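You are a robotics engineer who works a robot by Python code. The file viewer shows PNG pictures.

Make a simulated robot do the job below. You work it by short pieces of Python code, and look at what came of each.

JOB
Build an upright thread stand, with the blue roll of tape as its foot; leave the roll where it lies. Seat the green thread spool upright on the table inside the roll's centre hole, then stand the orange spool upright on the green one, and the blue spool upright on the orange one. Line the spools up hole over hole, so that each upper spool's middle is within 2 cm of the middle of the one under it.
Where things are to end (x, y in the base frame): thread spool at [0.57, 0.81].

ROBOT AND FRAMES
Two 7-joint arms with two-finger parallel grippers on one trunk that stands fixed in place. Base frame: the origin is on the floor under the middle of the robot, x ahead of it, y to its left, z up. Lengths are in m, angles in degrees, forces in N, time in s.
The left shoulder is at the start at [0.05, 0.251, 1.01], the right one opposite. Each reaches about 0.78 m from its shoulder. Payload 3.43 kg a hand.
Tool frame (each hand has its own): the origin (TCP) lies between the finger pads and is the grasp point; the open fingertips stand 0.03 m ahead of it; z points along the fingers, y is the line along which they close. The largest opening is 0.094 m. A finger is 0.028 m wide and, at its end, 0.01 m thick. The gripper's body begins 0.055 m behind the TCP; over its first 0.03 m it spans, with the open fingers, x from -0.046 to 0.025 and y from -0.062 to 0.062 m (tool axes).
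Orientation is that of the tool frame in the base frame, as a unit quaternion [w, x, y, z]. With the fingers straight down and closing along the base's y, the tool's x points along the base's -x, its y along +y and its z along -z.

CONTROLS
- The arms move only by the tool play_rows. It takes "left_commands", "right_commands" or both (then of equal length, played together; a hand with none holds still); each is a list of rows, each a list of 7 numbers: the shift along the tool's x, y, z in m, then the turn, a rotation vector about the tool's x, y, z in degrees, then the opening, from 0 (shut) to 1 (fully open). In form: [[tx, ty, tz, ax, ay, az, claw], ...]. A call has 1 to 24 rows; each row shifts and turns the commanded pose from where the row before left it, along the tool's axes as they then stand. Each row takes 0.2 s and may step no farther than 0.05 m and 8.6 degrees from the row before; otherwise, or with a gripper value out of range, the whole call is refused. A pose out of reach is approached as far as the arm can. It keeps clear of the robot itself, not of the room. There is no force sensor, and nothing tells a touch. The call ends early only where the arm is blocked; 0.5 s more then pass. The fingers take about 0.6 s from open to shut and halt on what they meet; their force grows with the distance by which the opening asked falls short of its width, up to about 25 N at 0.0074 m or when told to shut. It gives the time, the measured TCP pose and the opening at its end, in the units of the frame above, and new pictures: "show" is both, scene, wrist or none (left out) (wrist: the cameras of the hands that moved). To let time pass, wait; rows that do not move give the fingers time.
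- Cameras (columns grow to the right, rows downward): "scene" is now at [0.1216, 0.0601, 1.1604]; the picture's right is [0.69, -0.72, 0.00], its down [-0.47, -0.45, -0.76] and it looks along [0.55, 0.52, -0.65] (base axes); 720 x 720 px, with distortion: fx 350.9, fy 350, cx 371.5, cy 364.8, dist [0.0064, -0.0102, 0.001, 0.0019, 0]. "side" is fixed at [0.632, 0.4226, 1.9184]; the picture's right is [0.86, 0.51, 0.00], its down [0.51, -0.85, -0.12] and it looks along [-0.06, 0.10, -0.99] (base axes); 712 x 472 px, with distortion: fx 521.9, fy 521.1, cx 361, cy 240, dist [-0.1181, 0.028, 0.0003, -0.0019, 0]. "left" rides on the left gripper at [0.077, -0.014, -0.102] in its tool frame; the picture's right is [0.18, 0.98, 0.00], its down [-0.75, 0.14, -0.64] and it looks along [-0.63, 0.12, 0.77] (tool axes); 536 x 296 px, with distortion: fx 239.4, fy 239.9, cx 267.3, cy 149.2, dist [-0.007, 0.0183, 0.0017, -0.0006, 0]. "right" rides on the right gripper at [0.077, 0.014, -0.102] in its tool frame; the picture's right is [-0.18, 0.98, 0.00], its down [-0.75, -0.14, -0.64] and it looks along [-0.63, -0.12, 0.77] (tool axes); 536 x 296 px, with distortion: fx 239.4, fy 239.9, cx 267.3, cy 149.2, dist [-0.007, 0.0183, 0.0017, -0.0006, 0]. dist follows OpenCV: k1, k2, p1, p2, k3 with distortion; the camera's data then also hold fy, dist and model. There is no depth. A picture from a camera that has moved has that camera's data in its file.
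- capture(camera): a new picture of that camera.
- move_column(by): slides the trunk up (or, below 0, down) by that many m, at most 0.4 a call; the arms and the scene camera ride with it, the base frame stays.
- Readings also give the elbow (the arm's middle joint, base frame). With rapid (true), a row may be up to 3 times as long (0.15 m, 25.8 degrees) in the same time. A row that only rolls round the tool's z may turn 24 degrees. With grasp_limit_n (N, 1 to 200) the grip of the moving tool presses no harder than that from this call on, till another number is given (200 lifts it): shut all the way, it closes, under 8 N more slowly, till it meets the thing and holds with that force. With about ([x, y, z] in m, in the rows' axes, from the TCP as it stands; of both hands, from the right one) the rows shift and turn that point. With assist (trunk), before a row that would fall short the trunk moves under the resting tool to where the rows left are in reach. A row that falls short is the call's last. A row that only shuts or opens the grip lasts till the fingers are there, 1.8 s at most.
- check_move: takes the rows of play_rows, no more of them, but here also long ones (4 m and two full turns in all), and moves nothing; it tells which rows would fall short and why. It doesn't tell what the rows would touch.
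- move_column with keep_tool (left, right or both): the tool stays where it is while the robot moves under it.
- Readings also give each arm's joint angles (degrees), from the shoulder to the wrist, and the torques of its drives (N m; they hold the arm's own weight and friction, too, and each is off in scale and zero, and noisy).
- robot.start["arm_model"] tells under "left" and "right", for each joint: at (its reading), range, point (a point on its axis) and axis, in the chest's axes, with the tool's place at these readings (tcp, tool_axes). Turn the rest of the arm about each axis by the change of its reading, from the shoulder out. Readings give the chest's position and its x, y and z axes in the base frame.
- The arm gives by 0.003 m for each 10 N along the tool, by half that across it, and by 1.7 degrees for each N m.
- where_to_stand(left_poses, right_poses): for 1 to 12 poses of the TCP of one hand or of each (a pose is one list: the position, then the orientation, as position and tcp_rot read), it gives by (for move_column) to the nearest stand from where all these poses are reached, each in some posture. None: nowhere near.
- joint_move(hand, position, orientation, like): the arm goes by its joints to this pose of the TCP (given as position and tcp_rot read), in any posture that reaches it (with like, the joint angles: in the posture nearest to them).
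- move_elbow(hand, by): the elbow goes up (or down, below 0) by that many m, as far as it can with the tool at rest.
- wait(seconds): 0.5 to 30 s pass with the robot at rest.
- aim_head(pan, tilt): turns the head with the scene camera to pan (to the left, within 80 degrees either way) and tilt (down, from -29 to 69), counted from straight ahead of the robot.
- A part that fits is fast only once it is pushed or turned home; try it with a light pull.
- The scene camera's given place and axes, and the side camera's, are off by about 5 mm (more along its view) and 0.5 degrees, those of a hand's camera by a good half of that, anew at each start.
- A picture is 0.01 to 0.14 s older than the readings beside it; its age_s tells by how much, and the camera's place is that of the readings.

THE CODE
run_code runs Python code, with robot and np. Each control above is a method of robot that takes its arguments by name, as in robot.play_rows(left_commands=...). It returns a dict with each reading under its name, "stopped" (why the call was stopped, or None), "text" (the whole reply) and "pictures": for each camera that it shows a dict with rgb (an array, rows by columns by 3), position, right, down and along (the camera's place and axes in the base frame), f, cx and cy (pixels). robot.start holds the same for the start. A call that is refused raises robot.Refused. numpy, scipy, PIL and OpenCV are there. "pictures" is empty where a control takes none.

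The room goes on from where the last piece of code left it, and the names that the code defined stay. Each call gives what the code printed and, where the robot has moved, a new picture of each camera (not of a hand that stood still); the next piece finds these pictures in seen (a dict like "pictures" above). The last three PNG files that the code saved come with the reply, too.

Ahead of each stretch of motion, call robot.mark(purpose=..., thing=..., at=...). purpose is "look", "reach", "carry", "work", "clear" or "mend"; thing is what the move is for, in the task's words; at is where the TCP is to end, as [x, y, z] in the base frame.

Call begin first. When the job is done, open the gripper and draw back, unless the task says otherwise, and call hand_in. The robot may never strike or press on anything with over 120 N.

Request:
begin()

```text
The code runs in /workdir/runs/start0.
t: 0.0
left_position: [0.3489, 0.3742, 0.9784]
left_tcp_rot: [0.0, -0.001, 1.0, 0.0]
left_width: 0.0941
left_joint angles: [-7.6, 121.2, 20.8, 112.1, 122.9, -88.4, 29.6]
left_joint torques: [6.44, 8.24, 5.09, -2.28, 0.0, -0.03, 0.0]
left_elbow: [0.0888, 0.5037, 1.1674]
right_position: [0.3409, 0.0066, 1.0463]
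right_tcp_rot: [0.0, 0.0, 1.0, 0.0]
right_width: 0.094
right_joint angles: [125.7, 8.1, -87.3, 87.6, -54.6, 98.3, -96.9]
right_joint torques: [9.19, 2.78, 5.04, -3.26, -0.1, 0.06, -0.01]
right_elbow: [0.2894, -0.2756, 1.1839]
trunk travel left (down, up): [-0.225, 0.207]
chest position: [-0.0002, 0.0002, 1.0084]
chest axes: [[1.0, 0.0002, 0.0], [-0.0002, 1.0, 0.0], [0.0, 0.0, 1.0]]
head pan, tilt: [43.5, 40.8]
at 0 s; pictures: scene, right, left, side
```

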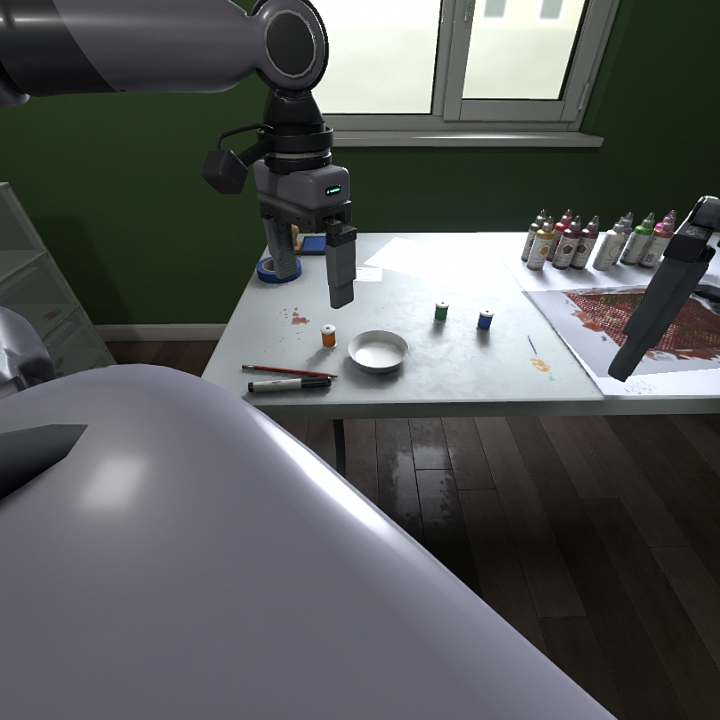

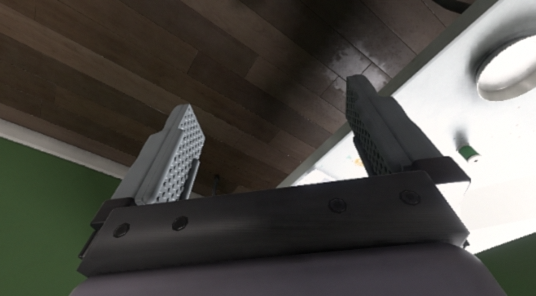

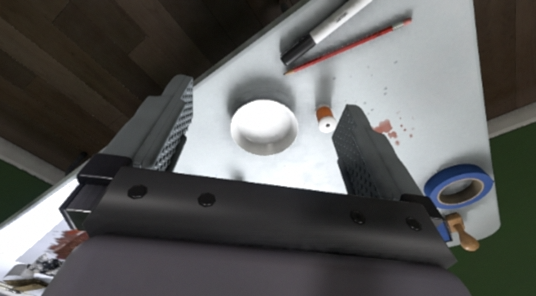

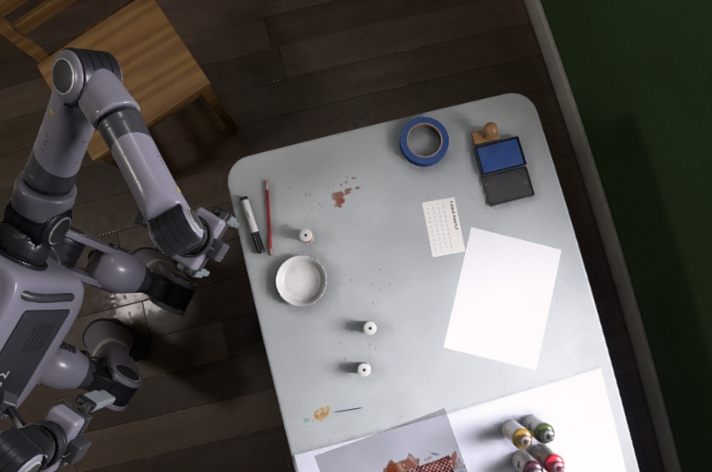

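```python
import numpy as np, cv2
from PIL import Image
print(robot.start.keys())
for k,v in robot.start.items():
    if k not in('pictures','text'): print(k,v)
P=robot.start['pictures']
for k,v in P.items():
    print(k,{a:b for a,b in v.items() if a!='rgb'})
def crop(pic,box,s,name):
    im=Image.fromarray(pic['rgb']).crop(box); im=im.resize((im.width*s,im.height*s),Image.BICUBIC); im.save(name)
crop(P['scene'],(230,210,530,410),4,'a.png')
crop(P['side'],(230,90,530,400),4,'b.png')
crop(P['left'],(200,0,536,296),4,'c.png')
```

```text
dict_keys(['stopped', 'text', 't', 'left_position', 'left_tcp_rot', 'left_width', 'left_joint angles', 'left_joint torques', 'left_elbow', 'right_position', 'right_tcp_rot', 'right_width', 'right_joint angles', 'right_joint torques', 'right_elbow', 'trunk travel left (down, up)', 'chest position', 'chest axes', 'head pan, tilt', 'pictures', 'arm_model'])
stopped None
t 0.0
left_position [0.3489, 0.3742, 0.9784]
left_tcp_rot [0.0, -0.001, 1.0, 0.0]
left_width 0.0941
left_joint angles [-7.6, 121.2, 20.8, 112.1, 122.9, -88.4, 29.6]
left_joint torques [6.44, 8.24, 5.09, -2.28, 0.0, -0.03, 0.0]
left_elbow [0.0888, 0.5037, 1.1674]
right_position [0.3409, 0.0066, 1.0463]
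right_tcp_rot [0.0, 0.0, 1.0, 0.0]
right_width 0.094
right_joint angles [125.7, 8.1, -87.3, 87.6, -54.6, 98.3, -96.9]
right_joint torques [9.19, 2.78, 5.04, -3.26, -0.1, 0.06, -0.01]
right_elbow [0.2894, -0.2756, 1.1839]
trunk travel left (down, up) [-0.225, 0.207]
chest position [-0.0002, 0.0002, 1.0084]
chest axes [[1.0, 0.0002, 0.0], [-0.0002, 1.0, 0.0], [0.0, 0.0, 1.0]]
head pan, tilt [43.5, 40.8]
arm_model {'left': {'at': [-7.56, 121.24, 20.81, 112.1, 122.92, -88.36, 29.56], 'range': [[-66.0, 170.0], [-23.0, 147.0], [-147.0, 147.0], [2.0, 144.0], [-164.0, 164.0], [-115.0, 115.0], [-172.0, 172.0]], 'point': [[0.05, 0.1867, 0.0], [0.05, 0.2511, 0.0], [0.0561, 0.3275, 0.0459], [0.0896, 0.5019, 0.1565], [0.1784, 0.471, 0.1648], [0.3487, 0.3746, 0.1592], [0.3487, 0.3746, 0.1042]], 'axis': [[0.0, -1.0, 0.0], [0.9913, 0.0, -0.1316], [-0.0683, -0.855, -0.5141], [0.247, 0.4847, -0.8391], [-0.8699, 0.4924, 0.0285], [-0.4926, -0.8702, -0.0001], [-0.0002, 0.0, 1.0]], 'slides': [False, False, False, False, False, False, False], 'tcp': [0.3487, 0.3746, -0.0308], 'tool_axes': [[-1.0, -0.0007, -0.0002], [-0.0007, 1.0, 0.0], [0.0002, 0.0, -1.0]]}, 'right': {'at': [125.73, 8.06, -87.3, 87.62, -54.64, 98.25, -96.93], 'range': [[-66.0, 170.0], [-23.0, 147.0], [-147.0, 147.0], [2.0, 144.0], [-164.0, 164.0], [-115.0, 115.0], [-172.0, 172.0]], 'point': [[0.05, -0.1867, 0.0], [0.05, -0.2511, 0.0], [0.1218, -0.2637, 0.0516], [0.2909, -0.2731, 0.1745], [0.3179, -0.1862, 0.1992], [0.3413, 0.0062, 0.2274], [0.3413, 0.0062, 0.1724]], 'axis': [[0.0, -1.0, 0.0], [0.5839, 0.0, -0.8118], [0.8038, -0.1403, 0.5781], [-0.5886, -0.0467, 0.8071], [0.1195, 0.9823, 0.144], [-0.9927, 0.1207, 0.0], [0.0001, 0.0004, -1.0]], 'slides': [False, False, False, False, False, False, False], 'tcp': [0.3413, 0.0063,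 0.0374], 'tool_axes': [[-1.0, 0.0001, -0.0001], [0.0001, 1.0, 0.0004], [0.0001, 0.0004, -1.0]]}}
scene {'position': array([0.1216, 0.0601, 1.1604]), 'right': array([ 0.6887, -0.725 ,  0.    ]), 'down': array([-0.4733, -0.4496, -0.7575]), 'along': array([ 0.5492,  0.5217, -0.6528]), 'f': 350.9, 'cx': 371.5, 'cy': 364.8, 'fy': 350.0, 'dist': array([ 0.0064, -0.0102,  0.001 ,  0.0019,  0.    ]), 'model': 'radial', 'age_s': 0.101}
right {'position': array([0.2641, 0.0219, 1.1497]), 'right': array([ 0.1844,  0.9828, -0.0012]), 'down': array([ 0.7534, -0.1405,  0.6425]), 'along': array([ 0.6313, -0.1193, -0.7663]), 'f': 239.4, 'cx': 267.3, 'cy': 149.2, 'fy': 239.9, 'dist': array([-0.007 ,  0.0183,  0.0017, -0.0006,  0.    ]), 'model': 'radial', 'age_s': 0.102}
left {'position': array([0.2708, 0.3596, 1.0809]), 'right': array([-1.845e-01,  9.828e-01,  2.000e-04]), 'down': array([0.7536, 0.1413, 0.6419]), 'along': array([ 0.6309,  0.1186, -0.7668]), 'f': 239.4, 'cx': 267.3, 'cy': 149.2, 'fy': 239.9, 'dist': array([-0.007 ,  0.0183,  0.0017, -0.0006,  0.    ]), 'model': 'radial', 'age_s': 0.101}
side {'position': array([0.632 , 0.4226, 1.9184]), 'right': array([0.8603, 0.5098, 0.    ]), 'down': array([ 0.5063, -0.8543, -0.1178]), 'along': array([-0.0601,  0.1014, -0.993 ]), 'f': 521.9, 'cx': 361.0, 'cy': 240.0, 'fy': 521.1, 'dist': array([-0.1181,  0.028 ,  0.0003, -0.0019,  0.    ]), 'model': 'radial', 'age_s': 0.08}
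at 0 s; pictures: a.png, b.png, c.png
```

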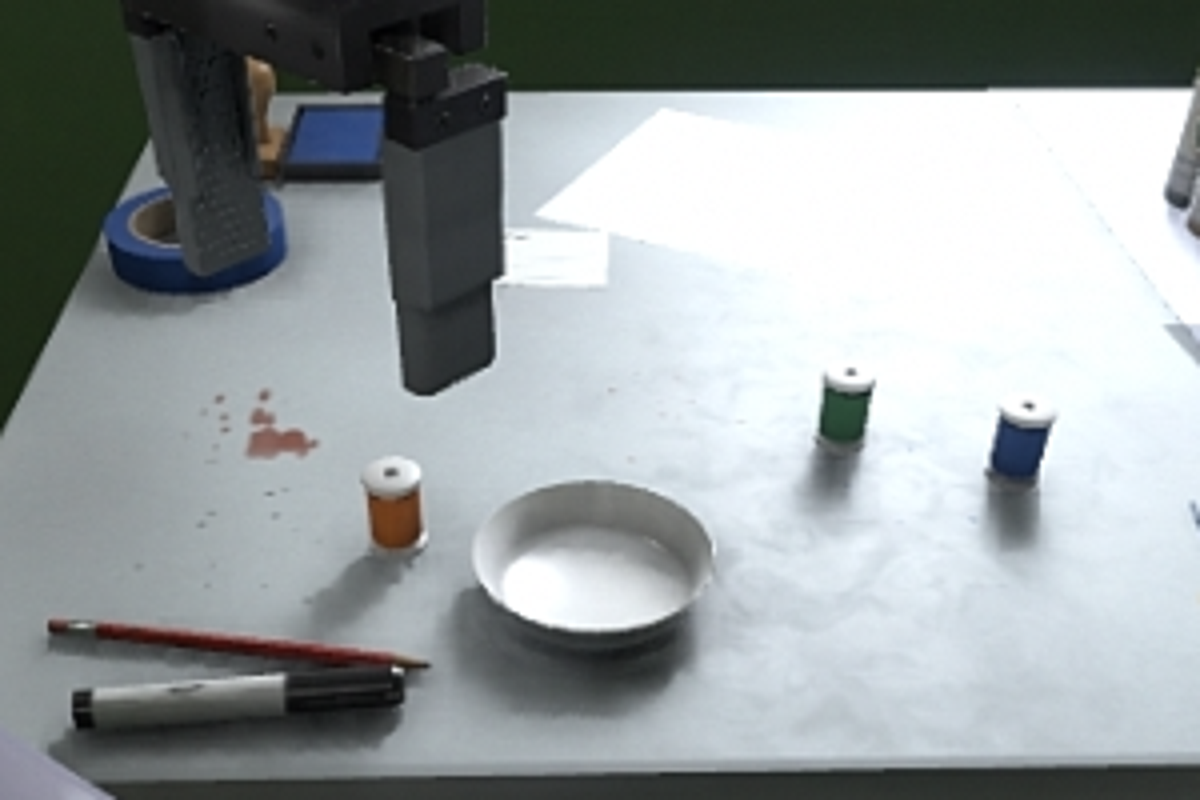

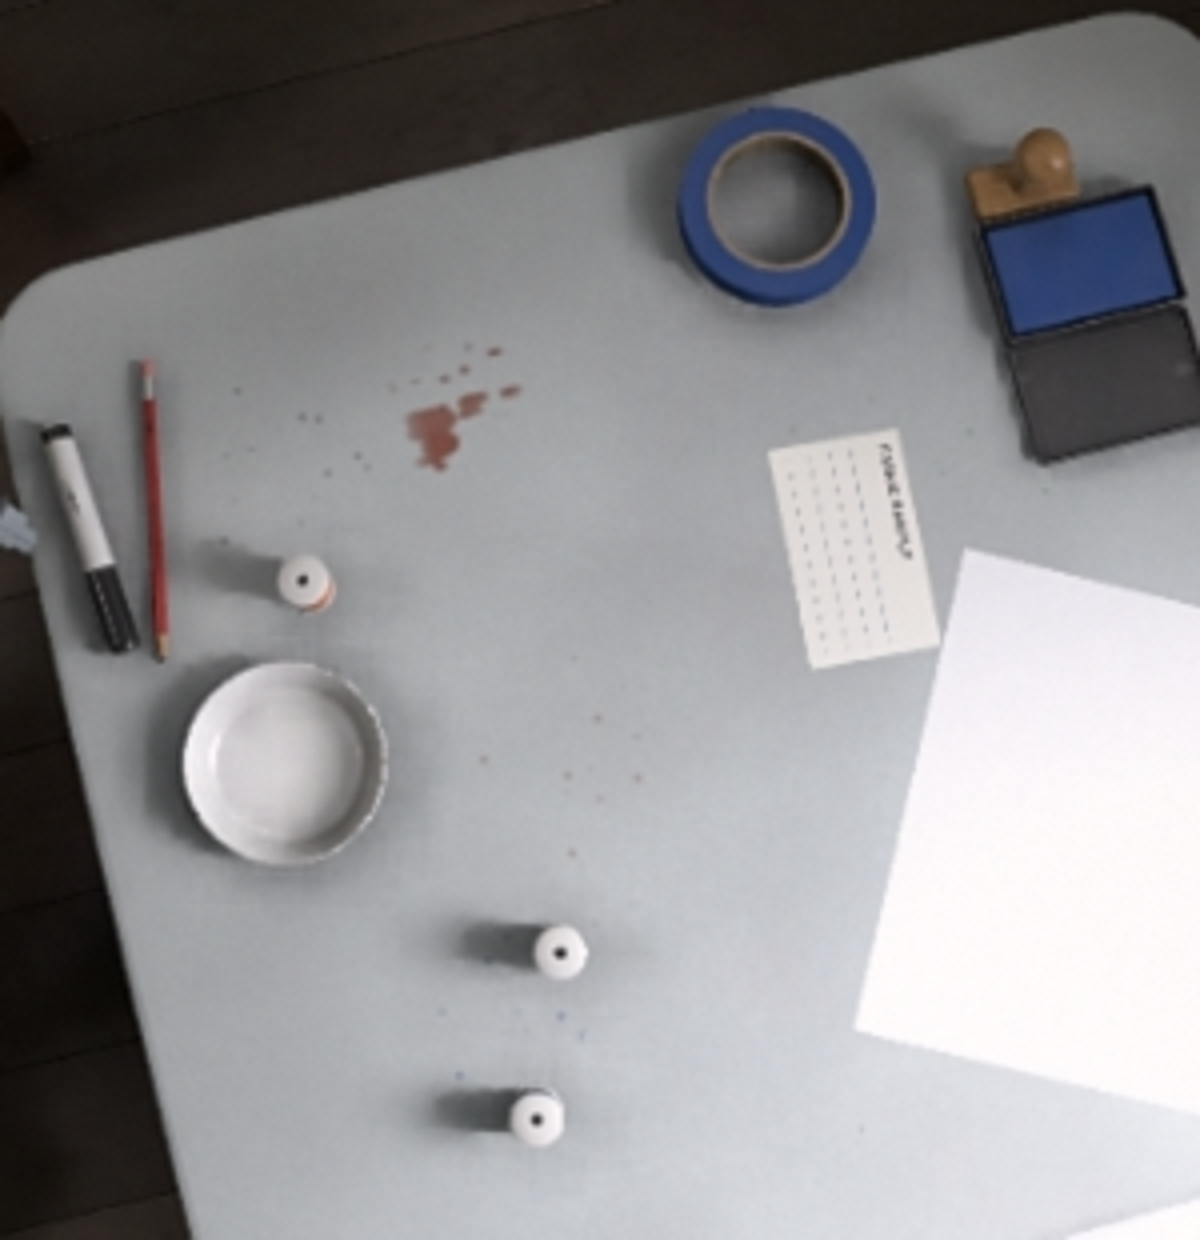

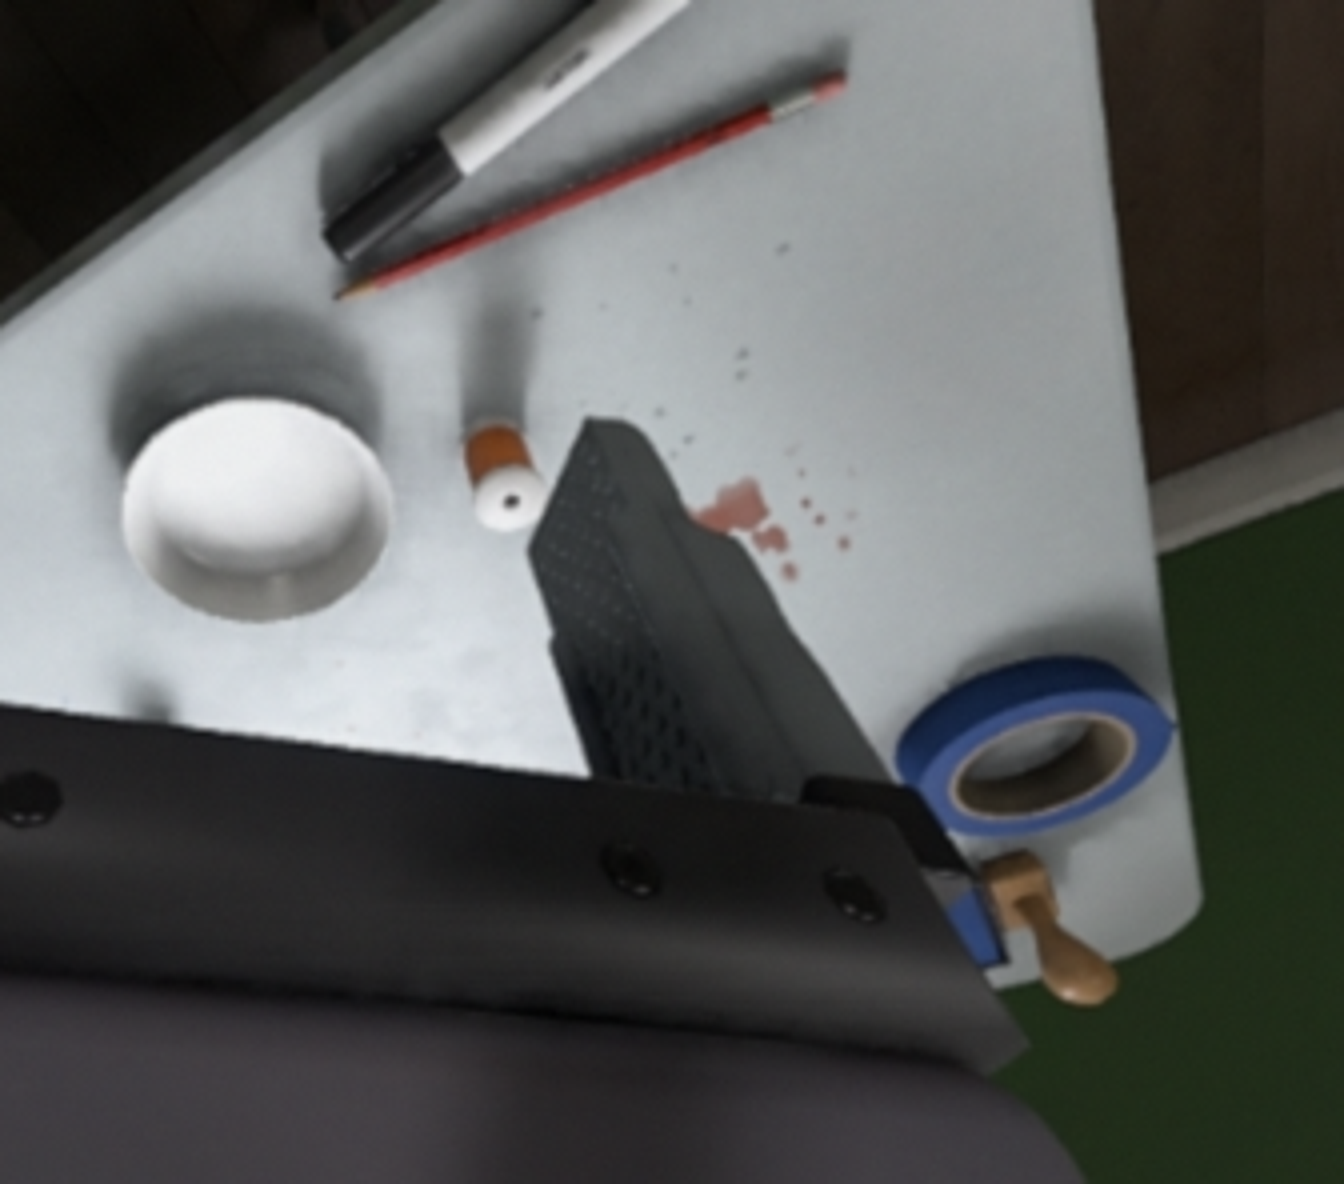

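```python
from scipy.spatial.transform import Rotation as Rot
def Kof(p): return np.array([[p['f'],0,p['cx']],[0,p.get('fy',p['f']),p['cy']],[0,0,1.]])
def Rof(p):
    M=np.array([p['right'],p['down'],p['along']],float); U,_,V=np.linalg.svd(M); return U@V
def ray(p,uv):
    x=cv2.undistortPoints(np.array([[uv]],float),Kof(p),np.array(p['dist'],float))[0,0]
    d=Rof(p).T@np.array([x[0],x[1],1.]); return np.array(p['position'],float),d/np.linalg.norm(d)
def proj(p,X):
    X=np.atleast_2d(np.array(X,float)); R=Rof(p)
    Y=(X-p['position'])@R.T
    return cv2.projectPoints(Y,np.zeros(3),np.zeros(3),Kof(p),np.array(p['dist'],float))[0][:,0]
def tri(obs):
    A=np.zeros((3,3));b=np.zeros(3);rs=[]
    for p,uv in obs:
        o,d=ray(p,uv);M=np.eye(3)-np.outer(d,d);A+=M;b+=M@o;rs.append((o,M))
    X=np.linalg.solve(A,b); return X,[float(np.linalg.norm(M@(X-o))) for o,M in rs]
def onz(p,uv,z):
    o,d=ray(p,uv); return o+d*(z-o[2])/d[2]
def un(u,v,x0,y0,s): return (x0+(u+.5)/s-.5,y0+(v+.5)/s-.5)
S=lambda u,v:(P['scene'],un(u,v,230,210,4))
D=lambda u,v:(P['side'],un(u,v,230,90,4))
L=lambda u,v:(P['left'],un(u,v,200,0,4))
np.set_printoptions(precision=4,suppress=True)
for n,o in dict(orange=[S(392,472),D(302,580),L(512,501)],orange2=[S(392,472),D(302,580)],orange3=[S(392,472),L(512,501)],green=[S(850,372),D(560,953)],blue=[S(1028,406),D(537,1120)],
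   tip=[S(430,664),D(161,660),L(335,297)],dot=[S(265,395),D(511,391),L(790,571)],dot2=[S(219,398),D(494,352),L(844,543)],
   paper=[S(535,216),D(965,548)],card=[S(607,285),D(813,668)],eraser=[S(48,626),D(147,361),L(846,80)]).items():
    print(n,*tri(o))
for z in (0.72,0.74,0.76,0.78):
    print(z,onz(*D(779,201),z),onz(*L(1043,765),z))
```

```text
orange [0.4518 0.4853 0.7892] [0.0023086550106839786, 0.001084601334855465, 0.002990238110344352]
orange2 [0.4529 0.4859 0.7912] [0.00019051049407873213, 0.0001905104940785985]
orange3 [0.4461 0.4797 0.7966] [0.001577433536112063, 0.0015774335361122445]
green [0.6756 0.3854 0.789 ] [0.0017018985769932896, 0.0017018985769933575]
blue [0.7102 0.3032 0.7884] [0.002161421377420797, 0.002161421377420919]
tip [0.4016 0.408  0.7529] [0.0012245397478483596, 0.0008348617468901712, 0.0018080741741225413]
dot [0.4914 0.6417 0.7454] [0.0033302392230881517, 0.0012326415555467178, 0.004202170187152472]
dot2 [0.4715 0.6561 0.7464] [0.0033009874381388416, 0.001290095097214256, 0.004250950143414369]
paper [0.7607 0.697  0.7469] [0.0006416273154137728, 0.0006416273154138825]
card [0.7195 0.593  0.7478] [0.0008883524885678108, 0.0008883524885678346]
eraser [0.3038 0.5496 0.7515] [0.0016354960624338445, 0.0011551849763863766, 0.0025949534202492656]
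0.72 [0.5668 0.829  0.72  ] [0.6075 0.873  0.72  ]
0.74 [0.5679 0.8222 0.74  ] [0.5888 0.8445 0.74  ]
0.76 [0.569  0.8154 0.76  ] [0.5702 0.8161 0.76  ]
0.78 [0.5701 0.8086 0.78  ] [0.5515 0.7876 0.78  ]
at 0 s; pictures: none, as the robot has not moved
```

```python
from scipy.optimize import least_squares
am=robot.start['arm_model']['left']
q0=np.array(am['at']);pts=np.array(am['point']);axs=np.array(am['axis']);axs/=np.linalg.norm(axs,axis=1)[:,None]
rng=np.array(am['range']);tcp0=np.array(am['tcp']);R0=np.array(am['tool_axes']).T
def fk(q,zc=1.0084):
    R=np.eye(3);t=np.zeros(3);J=[]
    for i in range(7):
        J.append(R@pts[i]+t+[0,0,zc])
        Ri=Rot.from_rotvec(axs[i]*np.radians(q[i]-q0[i])).as_matrix()
        t=R@(pts[i]-Ri@pts[i])+t;R=R@Ri
    return R@tcp0+t+[0,0,zc],R@R0,np.array(J)
for e in (2,5,10,15,20,30,40):
    q=q0.copy();q[3]=e;_,_,J=fk(q);print(e,np.linalg.norm(J[5]-J[1]))
def ori(yaw,tilt):
    y,t=np.radians([yaw,tilt]);z=np.array([np.cos(t)*np.cos(y),np.cos(t)*np.sin(y),-np.sin(t)]);x=np.array([np.sin(t)*np.cos(y),np.sin(t)*np.sin(y),np.cos(t)])
    return np.array([x,np.cross(z,x),z]).T
def quat(R): q=Rot.from_matrix(R).as_quat();return [float(q[3]),float(q[0]),float(q[1]),float(q[2])]
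def q2R(q): return Rot.from_quat([q[1],q[2],q[3],q[0]]).as_matrix()
for tilt in (15,20,23,26,30,35,45):
  for off in (0.0,0.015):
    R=ori(47,tilt)
    poses=[list(map(float,np.array([0.57,0.811,z])-off*R[:,2]))+quat(R) for z in (0.783,0.83,0.89)]
    r=robot.where_to_stand(left_poses=poses);print(tilt,off,r['text'] if isinstance(r,dict) else r)
crop(P['side'],(385,105,465,180),12,'a.png')
crop(P['left'],(415,155,505,255),10,'b.png')
crop(P['scene'],(250,180,370,360),6,'c.png')
```

```text
2 0.58620355219069
5 0.5867821268260375
10 0.5868529152681006
15 0.5858068929986544
20 0.583646052777295
30 0.5759985010397747
40 0.5639685116257898
15 0.0 by: None
15 0.015 by: None
20 0.0 by: None
20 0.015 by: None
23 0.0 by: None
23 0.015 by: None
26 0.0 by: None
26 0.015 by: None
30 0.0 by: None
30 0.015 by: None
35 0.0 by: None
35 0.015 by: None
45 0.0 by: None
45 0.015 by: None
at 0 s; pictures: scene, side, a.png, b.png, c.png
```

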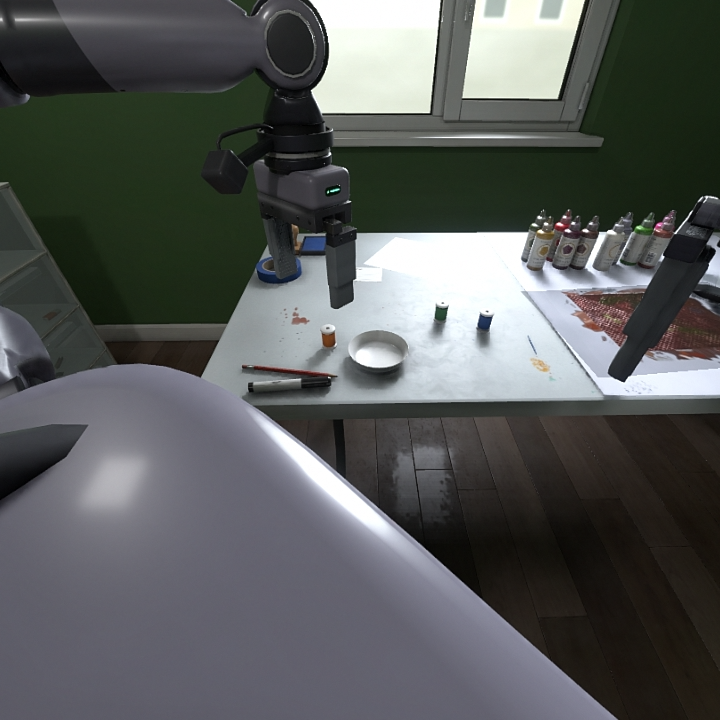

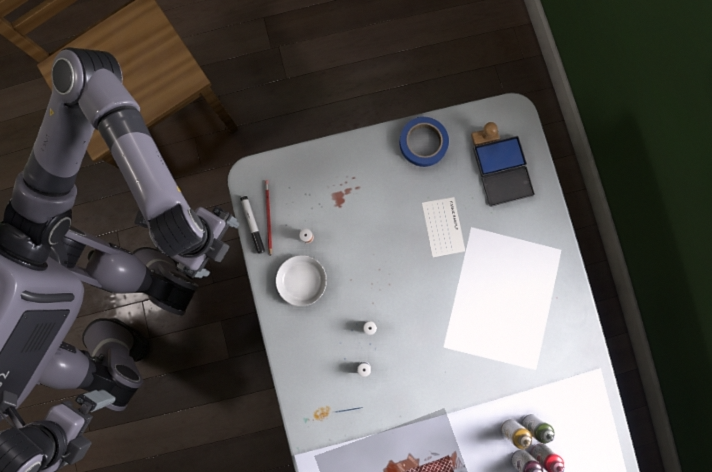

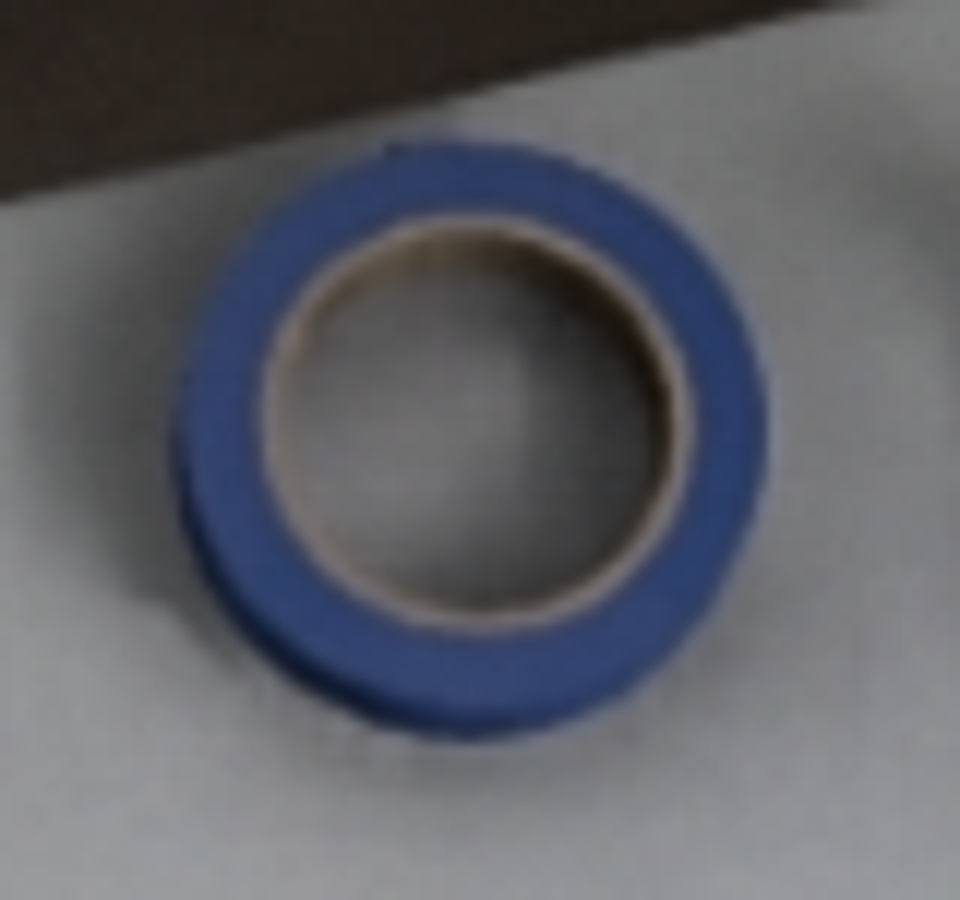

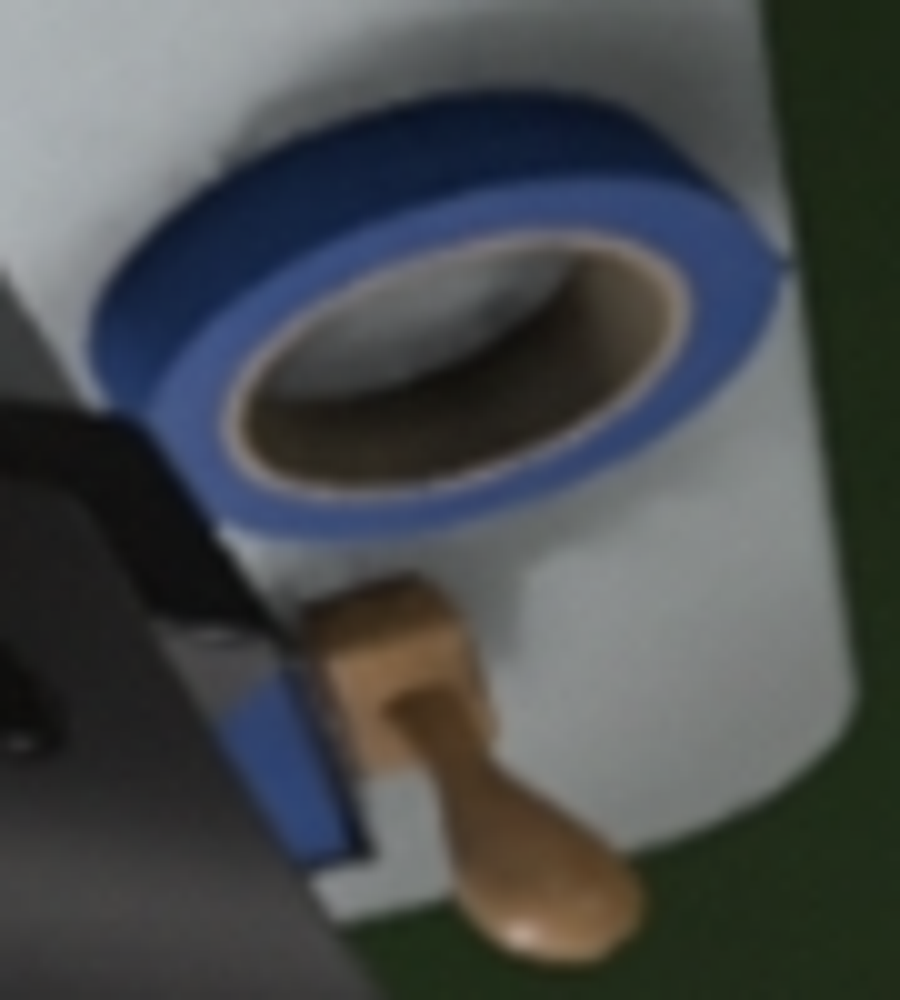

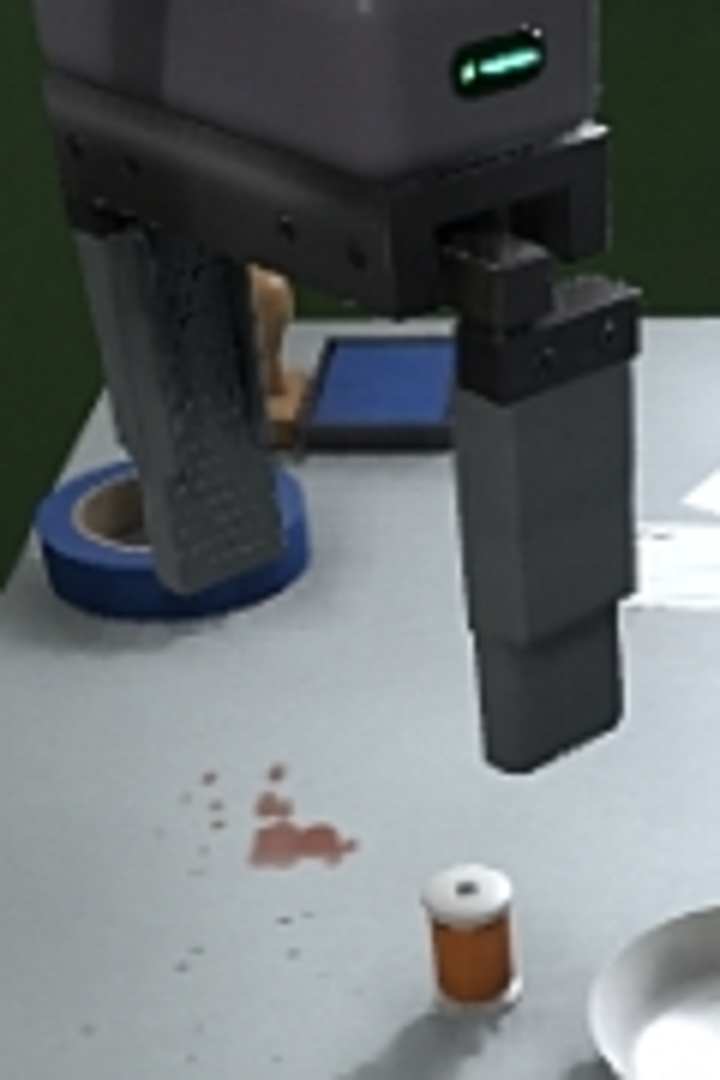

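```python
for tilt in (0,10,20,30):
  R=ori(47,tilt);out=[]
  for off in (0.0,0.01,0.015,0.02,0.025,0.03,0.04,0.05,0.07):
    poses=[list(map(float,np.array([0.57,0.811,0.783])-off*R[:,2]))+quat(R)]
    r=robot.where_to_stand(left_poses=poses);out.append((off,r.get('by')))
  print(tilt,out)
print(r)
def row_between(p,R,p2,R2,g):
    return list(map(float,R.T@(p2-p)))+list(map(float,np.degrees(Rot.from_matrix(R.T@R2).as_rotvec())))+[float(g)]
p=np.array(robot.start['left_position']);R=q2R(robot.start['left_tcp_rot'])
for tilt in (10,20,25):
  R2=ori(47,tilt);p2=np.array([0.57,0.811,0.783])-0.015*R2[:,2]
  print(tilt,robot.check_move(left_commands=[row_between(p,R,p2,R2,1)])['text'])
```

```text
0 [(0.0, None), (0.01, None), (0.015, None), (0.02, -0.2), (0.025, -0.2), (0.03, -0.2), (0.04, -0.2), (0.05, -0.2), (0.07, -0.2)]
10 [(0.0, None), (0.01, None), (0.015, None), (0.02, -0.2), (0.025, -0.2), (0.03, -0.2), (0.04, -0.2), (0.05, -0.2), (0.07, -0.2)]
20 [(0.0, None), (0.01, None), (0.015, None), (0.02, None), (0.025, None), (0.03, None), (0.04, -0.1), (0.05, -0.1), (0.07, -0.1)]
30 [(0.0, None), (0.01, None), (0.015, None), (0.02, None), (0.025, None), (0.03, None), (0.04, None), (0.05, -0.1), (0.07, -0.1)]
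{'stopped': None, 'text': 'by: -0.1', 'by': -0.1, 'pictures': {}}
10 left hand would fall short: row 1 (row 1: joint 1 at its end (1 is at the shoulder); short by 0.087 m and 25.0 degrees; the last pose is in reach with the trunk moved by -0.05 m; with assist the robot looks for a place from which the rows are in reach)
20 left hand would fall short: row 1 (row 1: joint 1 at its end (1 is at the shoulder); short by 0.073 m and 20.0 degrees; the last pose is in reach with the trunk moved by -0.05 m; with assist the robot looks for a place from which the rows are in reach)
25 left hand would fall short: row 1 (row 1: joint 1 at its end (1 is at the shoulder); short by 0.069 m and 19.0 degrees; the last pose is in reach with the trunk moved by -0.05 m; with assist the robot looks for a place from which the rows are in reach)
at 0 s; pictures: scene, side
```

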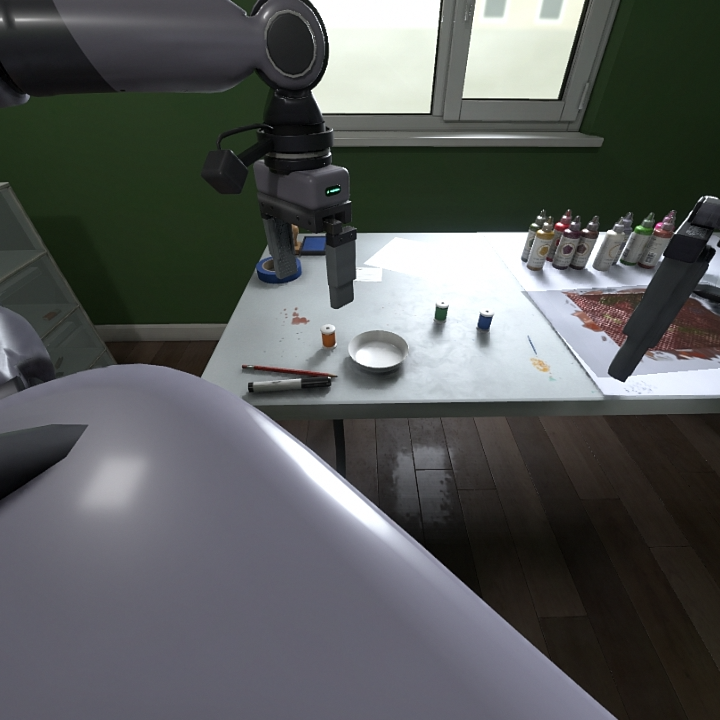

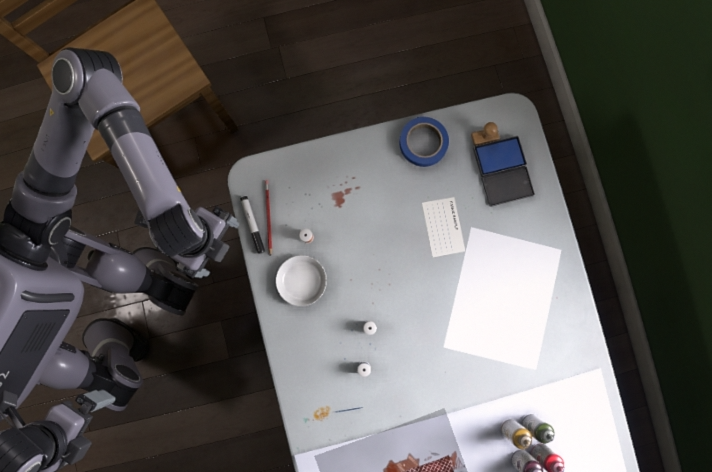

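```python
def ik(p,R,qi,zc,elb=None,w=1e-4):
    def f(q):
        a,b,J=fk(q,zc);r=[(a-p)*10,Rot.from_matrix(b.T@R).as_rotvec()*2,(q-qi)*w*0.1]
        if elb is not None: r.append([(J[3][2]-zc-elb)*1.0])
        return np.concatenate(r)
    s=least_squares(f,np.clip(qi,rng[:,0]+1,rng[:,1]-1),bounds=(rng[:,0],rng[:,1]));a,b,J=fk(s.x,zc)
    return s.x,np.linalg.norm(a-p)+np.linalg.norm(Rot.from_matrix(b.T@R).as_rotvec())*0.1,J
ZC=1.0084-0.10
TILT=22
rs=np.random.RandomState(0)
def sols(p,R,zc,elb,n=25):
    out=[]
    for i in range(n):
        q,e,J=ik(p,R,rs.uniform(rng[:,0],rng[:,1]),zc,elb,w=1e-6)
        if e<1e-3 and abs(J[3][2]-zc-elb)<0.005 and not any(np.abs(q-o[0]).max()<3 for o in out): out.append((q,J))
    return out
np.set_printoptions(precision=3,suppress=True,linewidth=160)
for name,c,yaw in (('green',[0.6756,0.3854,0.783],15),('orange',[0.452,0.485,0.783],25),('roll',[0.57,0.811,0.783],47)):
    R=ori(yaw,TILT);p=np.array(c)-0.015*R[:,2]
    for elb in (-0.06,-0.02,0.03):
        for q,J in sols(p,R,ZC,elb,16):
            print(name,elb,q.round(0),J[3],J[5])
```

```text
green -0.06 [  70.   52.  -71.   87. -161.   53.   68.] [0.239 0.474 0.848] [0.492 0.336 0.86 ]
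green -0.06 [  70.   52.  -71.   87.   19.  -53. -112.] [0.239 0.474 0.848] [0.492 0.336 0.86 ]
green -0.02 [  84.   53.  -91.   87.   21.  -50. -102.] [0.242 0.478 0.888] [0.492 0.336 0.86 ]
green -0.02 [  84.   53.  -91.   87. -159.   50.   78.] [0.242 0.478 0.888] [0.492 0.336 0.86 ]
green 0.03 [ 101.   51. -116.   87. -157.   46.   92.] [0.249 0.471 0.938] [0.492 0.336 0.86 ]
green 0.03 [ 101.   51. -116.   87.   23.  -46.  -88.] [0.249 0.471 0.938] [0.492 0.336 0.86 ]
orange -0.06 [ -37.   76.   32.  131.   15.  -61. -107.] [0.026 0.542 0.848] [0.28  0.405 0.86 ]
orange -0.06 [ 142.  104. -147.  131.   15.  -61. -106.] [0.026 0.543 0.851] [0.28  0.405 0.86 ]
orange -0.02 [ 113.   98. -123.  131.   14.  -59.  -97.] [0.031 0.548 0.888] [0.28  0.405 0.86 ]
orange -0.02 [-66.  82.  57. 131.  14. -59. -97.] [0.031 0.548 0.888] [0.28  0.405 0.86 ]
orange 0.03 [ 38.  99. -53. 131.  12. -57. -85.] [0.042 0.548 0.938] [0.28  0.405 0.86 ]
roll -0.06 [ 73.  34.  63.  30. 152.  29. -25.] [0.278 0.433 0.848] [0.44  0.672 0.86 ]
roll -0.06 [  64.   56.  -31.   30. -152.   29.   24.] [0.214 0.493 0.848] [0.44  0.672 0.86 ]
roll -0.06 [  64.   56.  -31.   30.   28.  -29. -156.] [0.214 0.493 0.848] [0.44  0.672 0.86 ]
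roll -0.06 [ 73.  34.  63.  30. -28. -29. 155.] [0.278 0.433 0.848] [0.44  0.672 0.86 ]
roll -0.02 [  83.   62.  -89.   30. -127.   22.   44.] [0.208 0.503 0.888] [0.44  0.672 0.86 ]
roll -0.02 [  83.   62.  -89.   30.   53.  -22. -136.] [0.208 0.503 0.888] [0.44  0.672 0.86 ]
roll -0.02 [ 86.  32.  98.  30. -52. -22. 135.] [0.29  0.427 0.888] [0.44  0.672 0.86 ]
roll -0.02 [ 86.  32.  98.  30. 128.  22. -45.] [0.29  0.427 0.888] [0.44  0.672 0.86 ]
roll 0.03 [101.  40. 147.  30.  88.   7. -64.] [0.269 0.452 0.934] [0.44  0.672 0.86 ]
roll 0.03 [101.  40. 147.  30. -92.  -7. 116.] [0.269 0.452 0.934] [0.44  0.672 0.86 ]
at 0 s; pictures: none, as the robot has not moved
```

```python
A_=lambda u,v:un(u,v,385,105,12);B_=lambda u,v:un(u,v,415,155,10);C_=lambda u,v:un(u,v,250,180,6)
def circfit(X):
    X=np.array(X)[:,:2];A=np.c_[2*X,np.ones(len(X))];s=np.linalg.lstsq(A,(X**2).sum(1),rcond=None)[0];r=np.sqrt(s[2]+s[0]**2+s[1]**2)
    return s[:2],r,np.abs(np.linalg.norm(X-s[:2],axis=1)-r).max()
core_side=[(475,218),(690,420),(480,625),(265,420),(625,275),(628,565),(330,568),(322,272)]
core_left=[(230,425),(300,487),(400,492),(550,440),(682,305),(620,240),(500,245),(350,310)]
outer_left=[(150,425),(250,305),(420,212),(600,178),(720,200),(782,270),(700,400),(500,510),(330,540)]
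bot_left=[(95,320),(180,210),(330,125),(500,92),(600,108)]
for z in (0.765,0.771,0.777):
    print(z,'side',circfit([onz(P['side'],A_(*u),z) for u in core_side]),'left',circfit([onz(P['left'],B_(*u),z) for u in core_left]),circfit([onz(P['left'],B_(*u),z) for u in outer_left]))
c,r,_=circfit([onz(P['left'],B_(*u),0.771) for u in outer_left])
for z in (0.741,0.744,0.747,0.75):
    print(z,[round(float(np.linalg.norm(onz(P['left'],B_(*u),z)[:2]-c)-r),4) for u in bot_left])
# dish rim
for z in (0.765,0.775,0.785):
    print('dish',z,circfit([onz(*D(*u),z) for u in [(184,763),(388,763),(286,662),(286,865)]]),circfit([onz(*S(*u),z) for u in [(472,553),(716,555),(595,480),(595,633)]]))
print('edge',[onz(P['side'],u,0.747) for u in [(229,180),(250,290),(295,465),(245,157),(420,113)]])
ZC=1.0084-0.07
R=ori(30,TILT);h=np.array([np.cos(np.radians(30)),np.sin(np.radians(30)),0])
pg=np.array([0.6756,0.3854,0.782])-0.015*R[:,2]
ppre=pg-0.06*h+[0,0,0.045]
for elb in (-0.08,-0.05,-0.02):
    q,e,J=ik(ppre,R,np.array([70,52,-71,87,19,-53,-112.]),ZC,elb);print(elb,q.round(0),e,J[3])
qg,e,J=ik(ppre,R,np.array([70,52,-71,87,19,-53,-112.]),ZC,-0.05)
for s in np.linspace(0,1,11):
    a,b,J=fk(q0+(qg-q0)*s);print(round(s,1),a,b[:,2],'cam',a+b@[0.077,-0.014,-0.102],'elb',J[3],'wr',J[5])
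```

```text
0.765 side (array([0.569, 0.814]), np.float64(0.04084547830078259), np.float64(0.0005993325669218577)) left (array([0.568, 0.81 ]), np.float64(0.03864068670277542), np.float64(0.0036327390026850565)) (array([0.568, 0.81 ]), np.float64(0.05480232337668066), np.float64(0.0016668083813361073))
0.771 side (array([0.569, 0.812]), np.float64(0.04063299965520345), np.float64(0.0005962148320450972)) left (array([0.563, 0.802]), np.float64(0.037906770526098525), np.float64(0.003563741110910165)) (array([0.563, 0.801]), np.float64(0.05376144354046511), np.float64(0.0016351501024906429))
0.777 side (array([0.569, 0.81 ]), np.float64(0.04042052100962442), np.float64(0.000593097097163986)) left (array([0.557, 0.793]), np.float64(0.03717285434939671), np.float64(0.003494743219108816)) (array([0.557, 0.793]), np.float64(0.05272056370425056), np.float64(0.0016034918236426943))
0.741 [-0.0033, -0.008, -0.008, -0.0061, -0.0039]
0.744 [-0.0017, -0.0042, -0.0038, -0.0034, -0.003]
0.747 [0.0002, -0.0002, 0.0004, -0.0004, -0.0016]
0.75 [0.0024, 0.0037, 0.0046, 0.0027, 0.0]
dish 0.765 (array([0.494, 0.395]), np.float64(0.05629311683269296), np.float64(0.00018018550503355601)) (array([0.498, 0.401]), np.float64(0.056289947731327526), np.float64(0.0005573160652264653))
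dish 0.775 (array([0.495, 0.396]), np.float64(0.05580505443601318), np.float64(0.0001786232932648943)) (array([0.488, 0.392]), np.float64(0.05486632740428285), np.float64(0.0005432210711645846))
dish 0.785 (array([0.497, 0.396]), np.float64(0.0553169920393394), np.float64(0.0001770610815020196)) (array([0.479, 0.384]), np.float64(0.05344270707724165), np.float64(0.0005291260770998937))
edge [array([0.228, 0.507, 0.747]), array([0.404, 0.318, 0.747]), array([0.691, 0.039, 0.747]), array([0.23 , 0.572, 0.747]), array([0.527, 0.872, 0.747])]
-0.08 [  66.   47.  -64.   99.    9.  -82. -104.] 1.338663715830067e-08 [0.252 0.456 0.858]
-0.05 [ 75.  49. -76.  99.  14. -81. -98.] 1.4917011319898223e-08 [0.254 0.463 0.888]
-0.02 [ 84.  50. -89.  99.  18. -79. -92.] 1.796518498110434e-08 [0.256 0.465 0.918]
0.0 [0.349 0.375 0.978] [ 0.  0. -1.] cam [0.272 0.361 1.08 ] elb [0.09  0.502 1.165] wr [0.349 0.375 1.168]
0.1 [0.358 0.432 0.962] [ 0.098  0.044 -0.994] cam [0.27  0.423 1.056] elb [0.068 0.521 1.133] wr [0.339 0.423 1.151]
0.2 [0.365 0.478 0.938] [ 0.166  0.093 -0.982] cam [0.271 0.475 1.026] elb [0.056 0.536 1.097] wr [0.333 0.46  1.124]
0.3 [0.376 0.509 0.907] [ 0.214  0.143 -0.966] cam [0.28  0.515 0.993] elb [0.055 0.545 1.059] wr [0.335 0.482 1.091]
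0.4 [0.393 0.525 0.876] [ 0.254  0.195 -0.947] cam [0.299 0.542 0.962] elb [0.065 0.549 1.022] wr [0.345 0.488 1.056]
0.5 [0.419 0.526 0.848] [ 0.298  0.251 -0.921] cam [0.33  0.552 0.938] elb [0.084 0.547 0.989] wr [0.362 0.478 1.023]
0.6 [0.453 0.512 0.83 ] [ 0.358  0.313 -0.88 ] cam [0.374 0.546 0.925] elb [0.111 0.54  0.964] wr [0.385 0.453 0.997]
0.7 [0.493 0.487 0.824] [ 0.441  0.376 -0.815] cam [0.424 0.52  0.928] elb [0.145 0.527 0.947] wr [0.409 0.415 0.979]
0.8 [0.536 0.45  0.834] [ 0.55   0.432 -0.715] cam [0.476 0.475 0.945] elb [0.182 0.51  0.94 ] wr [0.432 0.368 0.97 ]
0.9 [0.577 0.404 0.861] [ 0.676  0.467 -0.57 ] cam [0.519 0.409 0.976] elb [0.219 0.488 0.944] wr [0.449 0.315 0.969]
1.0 [0.612 0.348 0.903] [ 0.803  0.464 -0.375] cam [0.548 0.328 1.012] elb [0.254 0.463 0.958] wr [0.459 0.26  0.974]
at 0 s; pictures: none, as the robot has not moved
```

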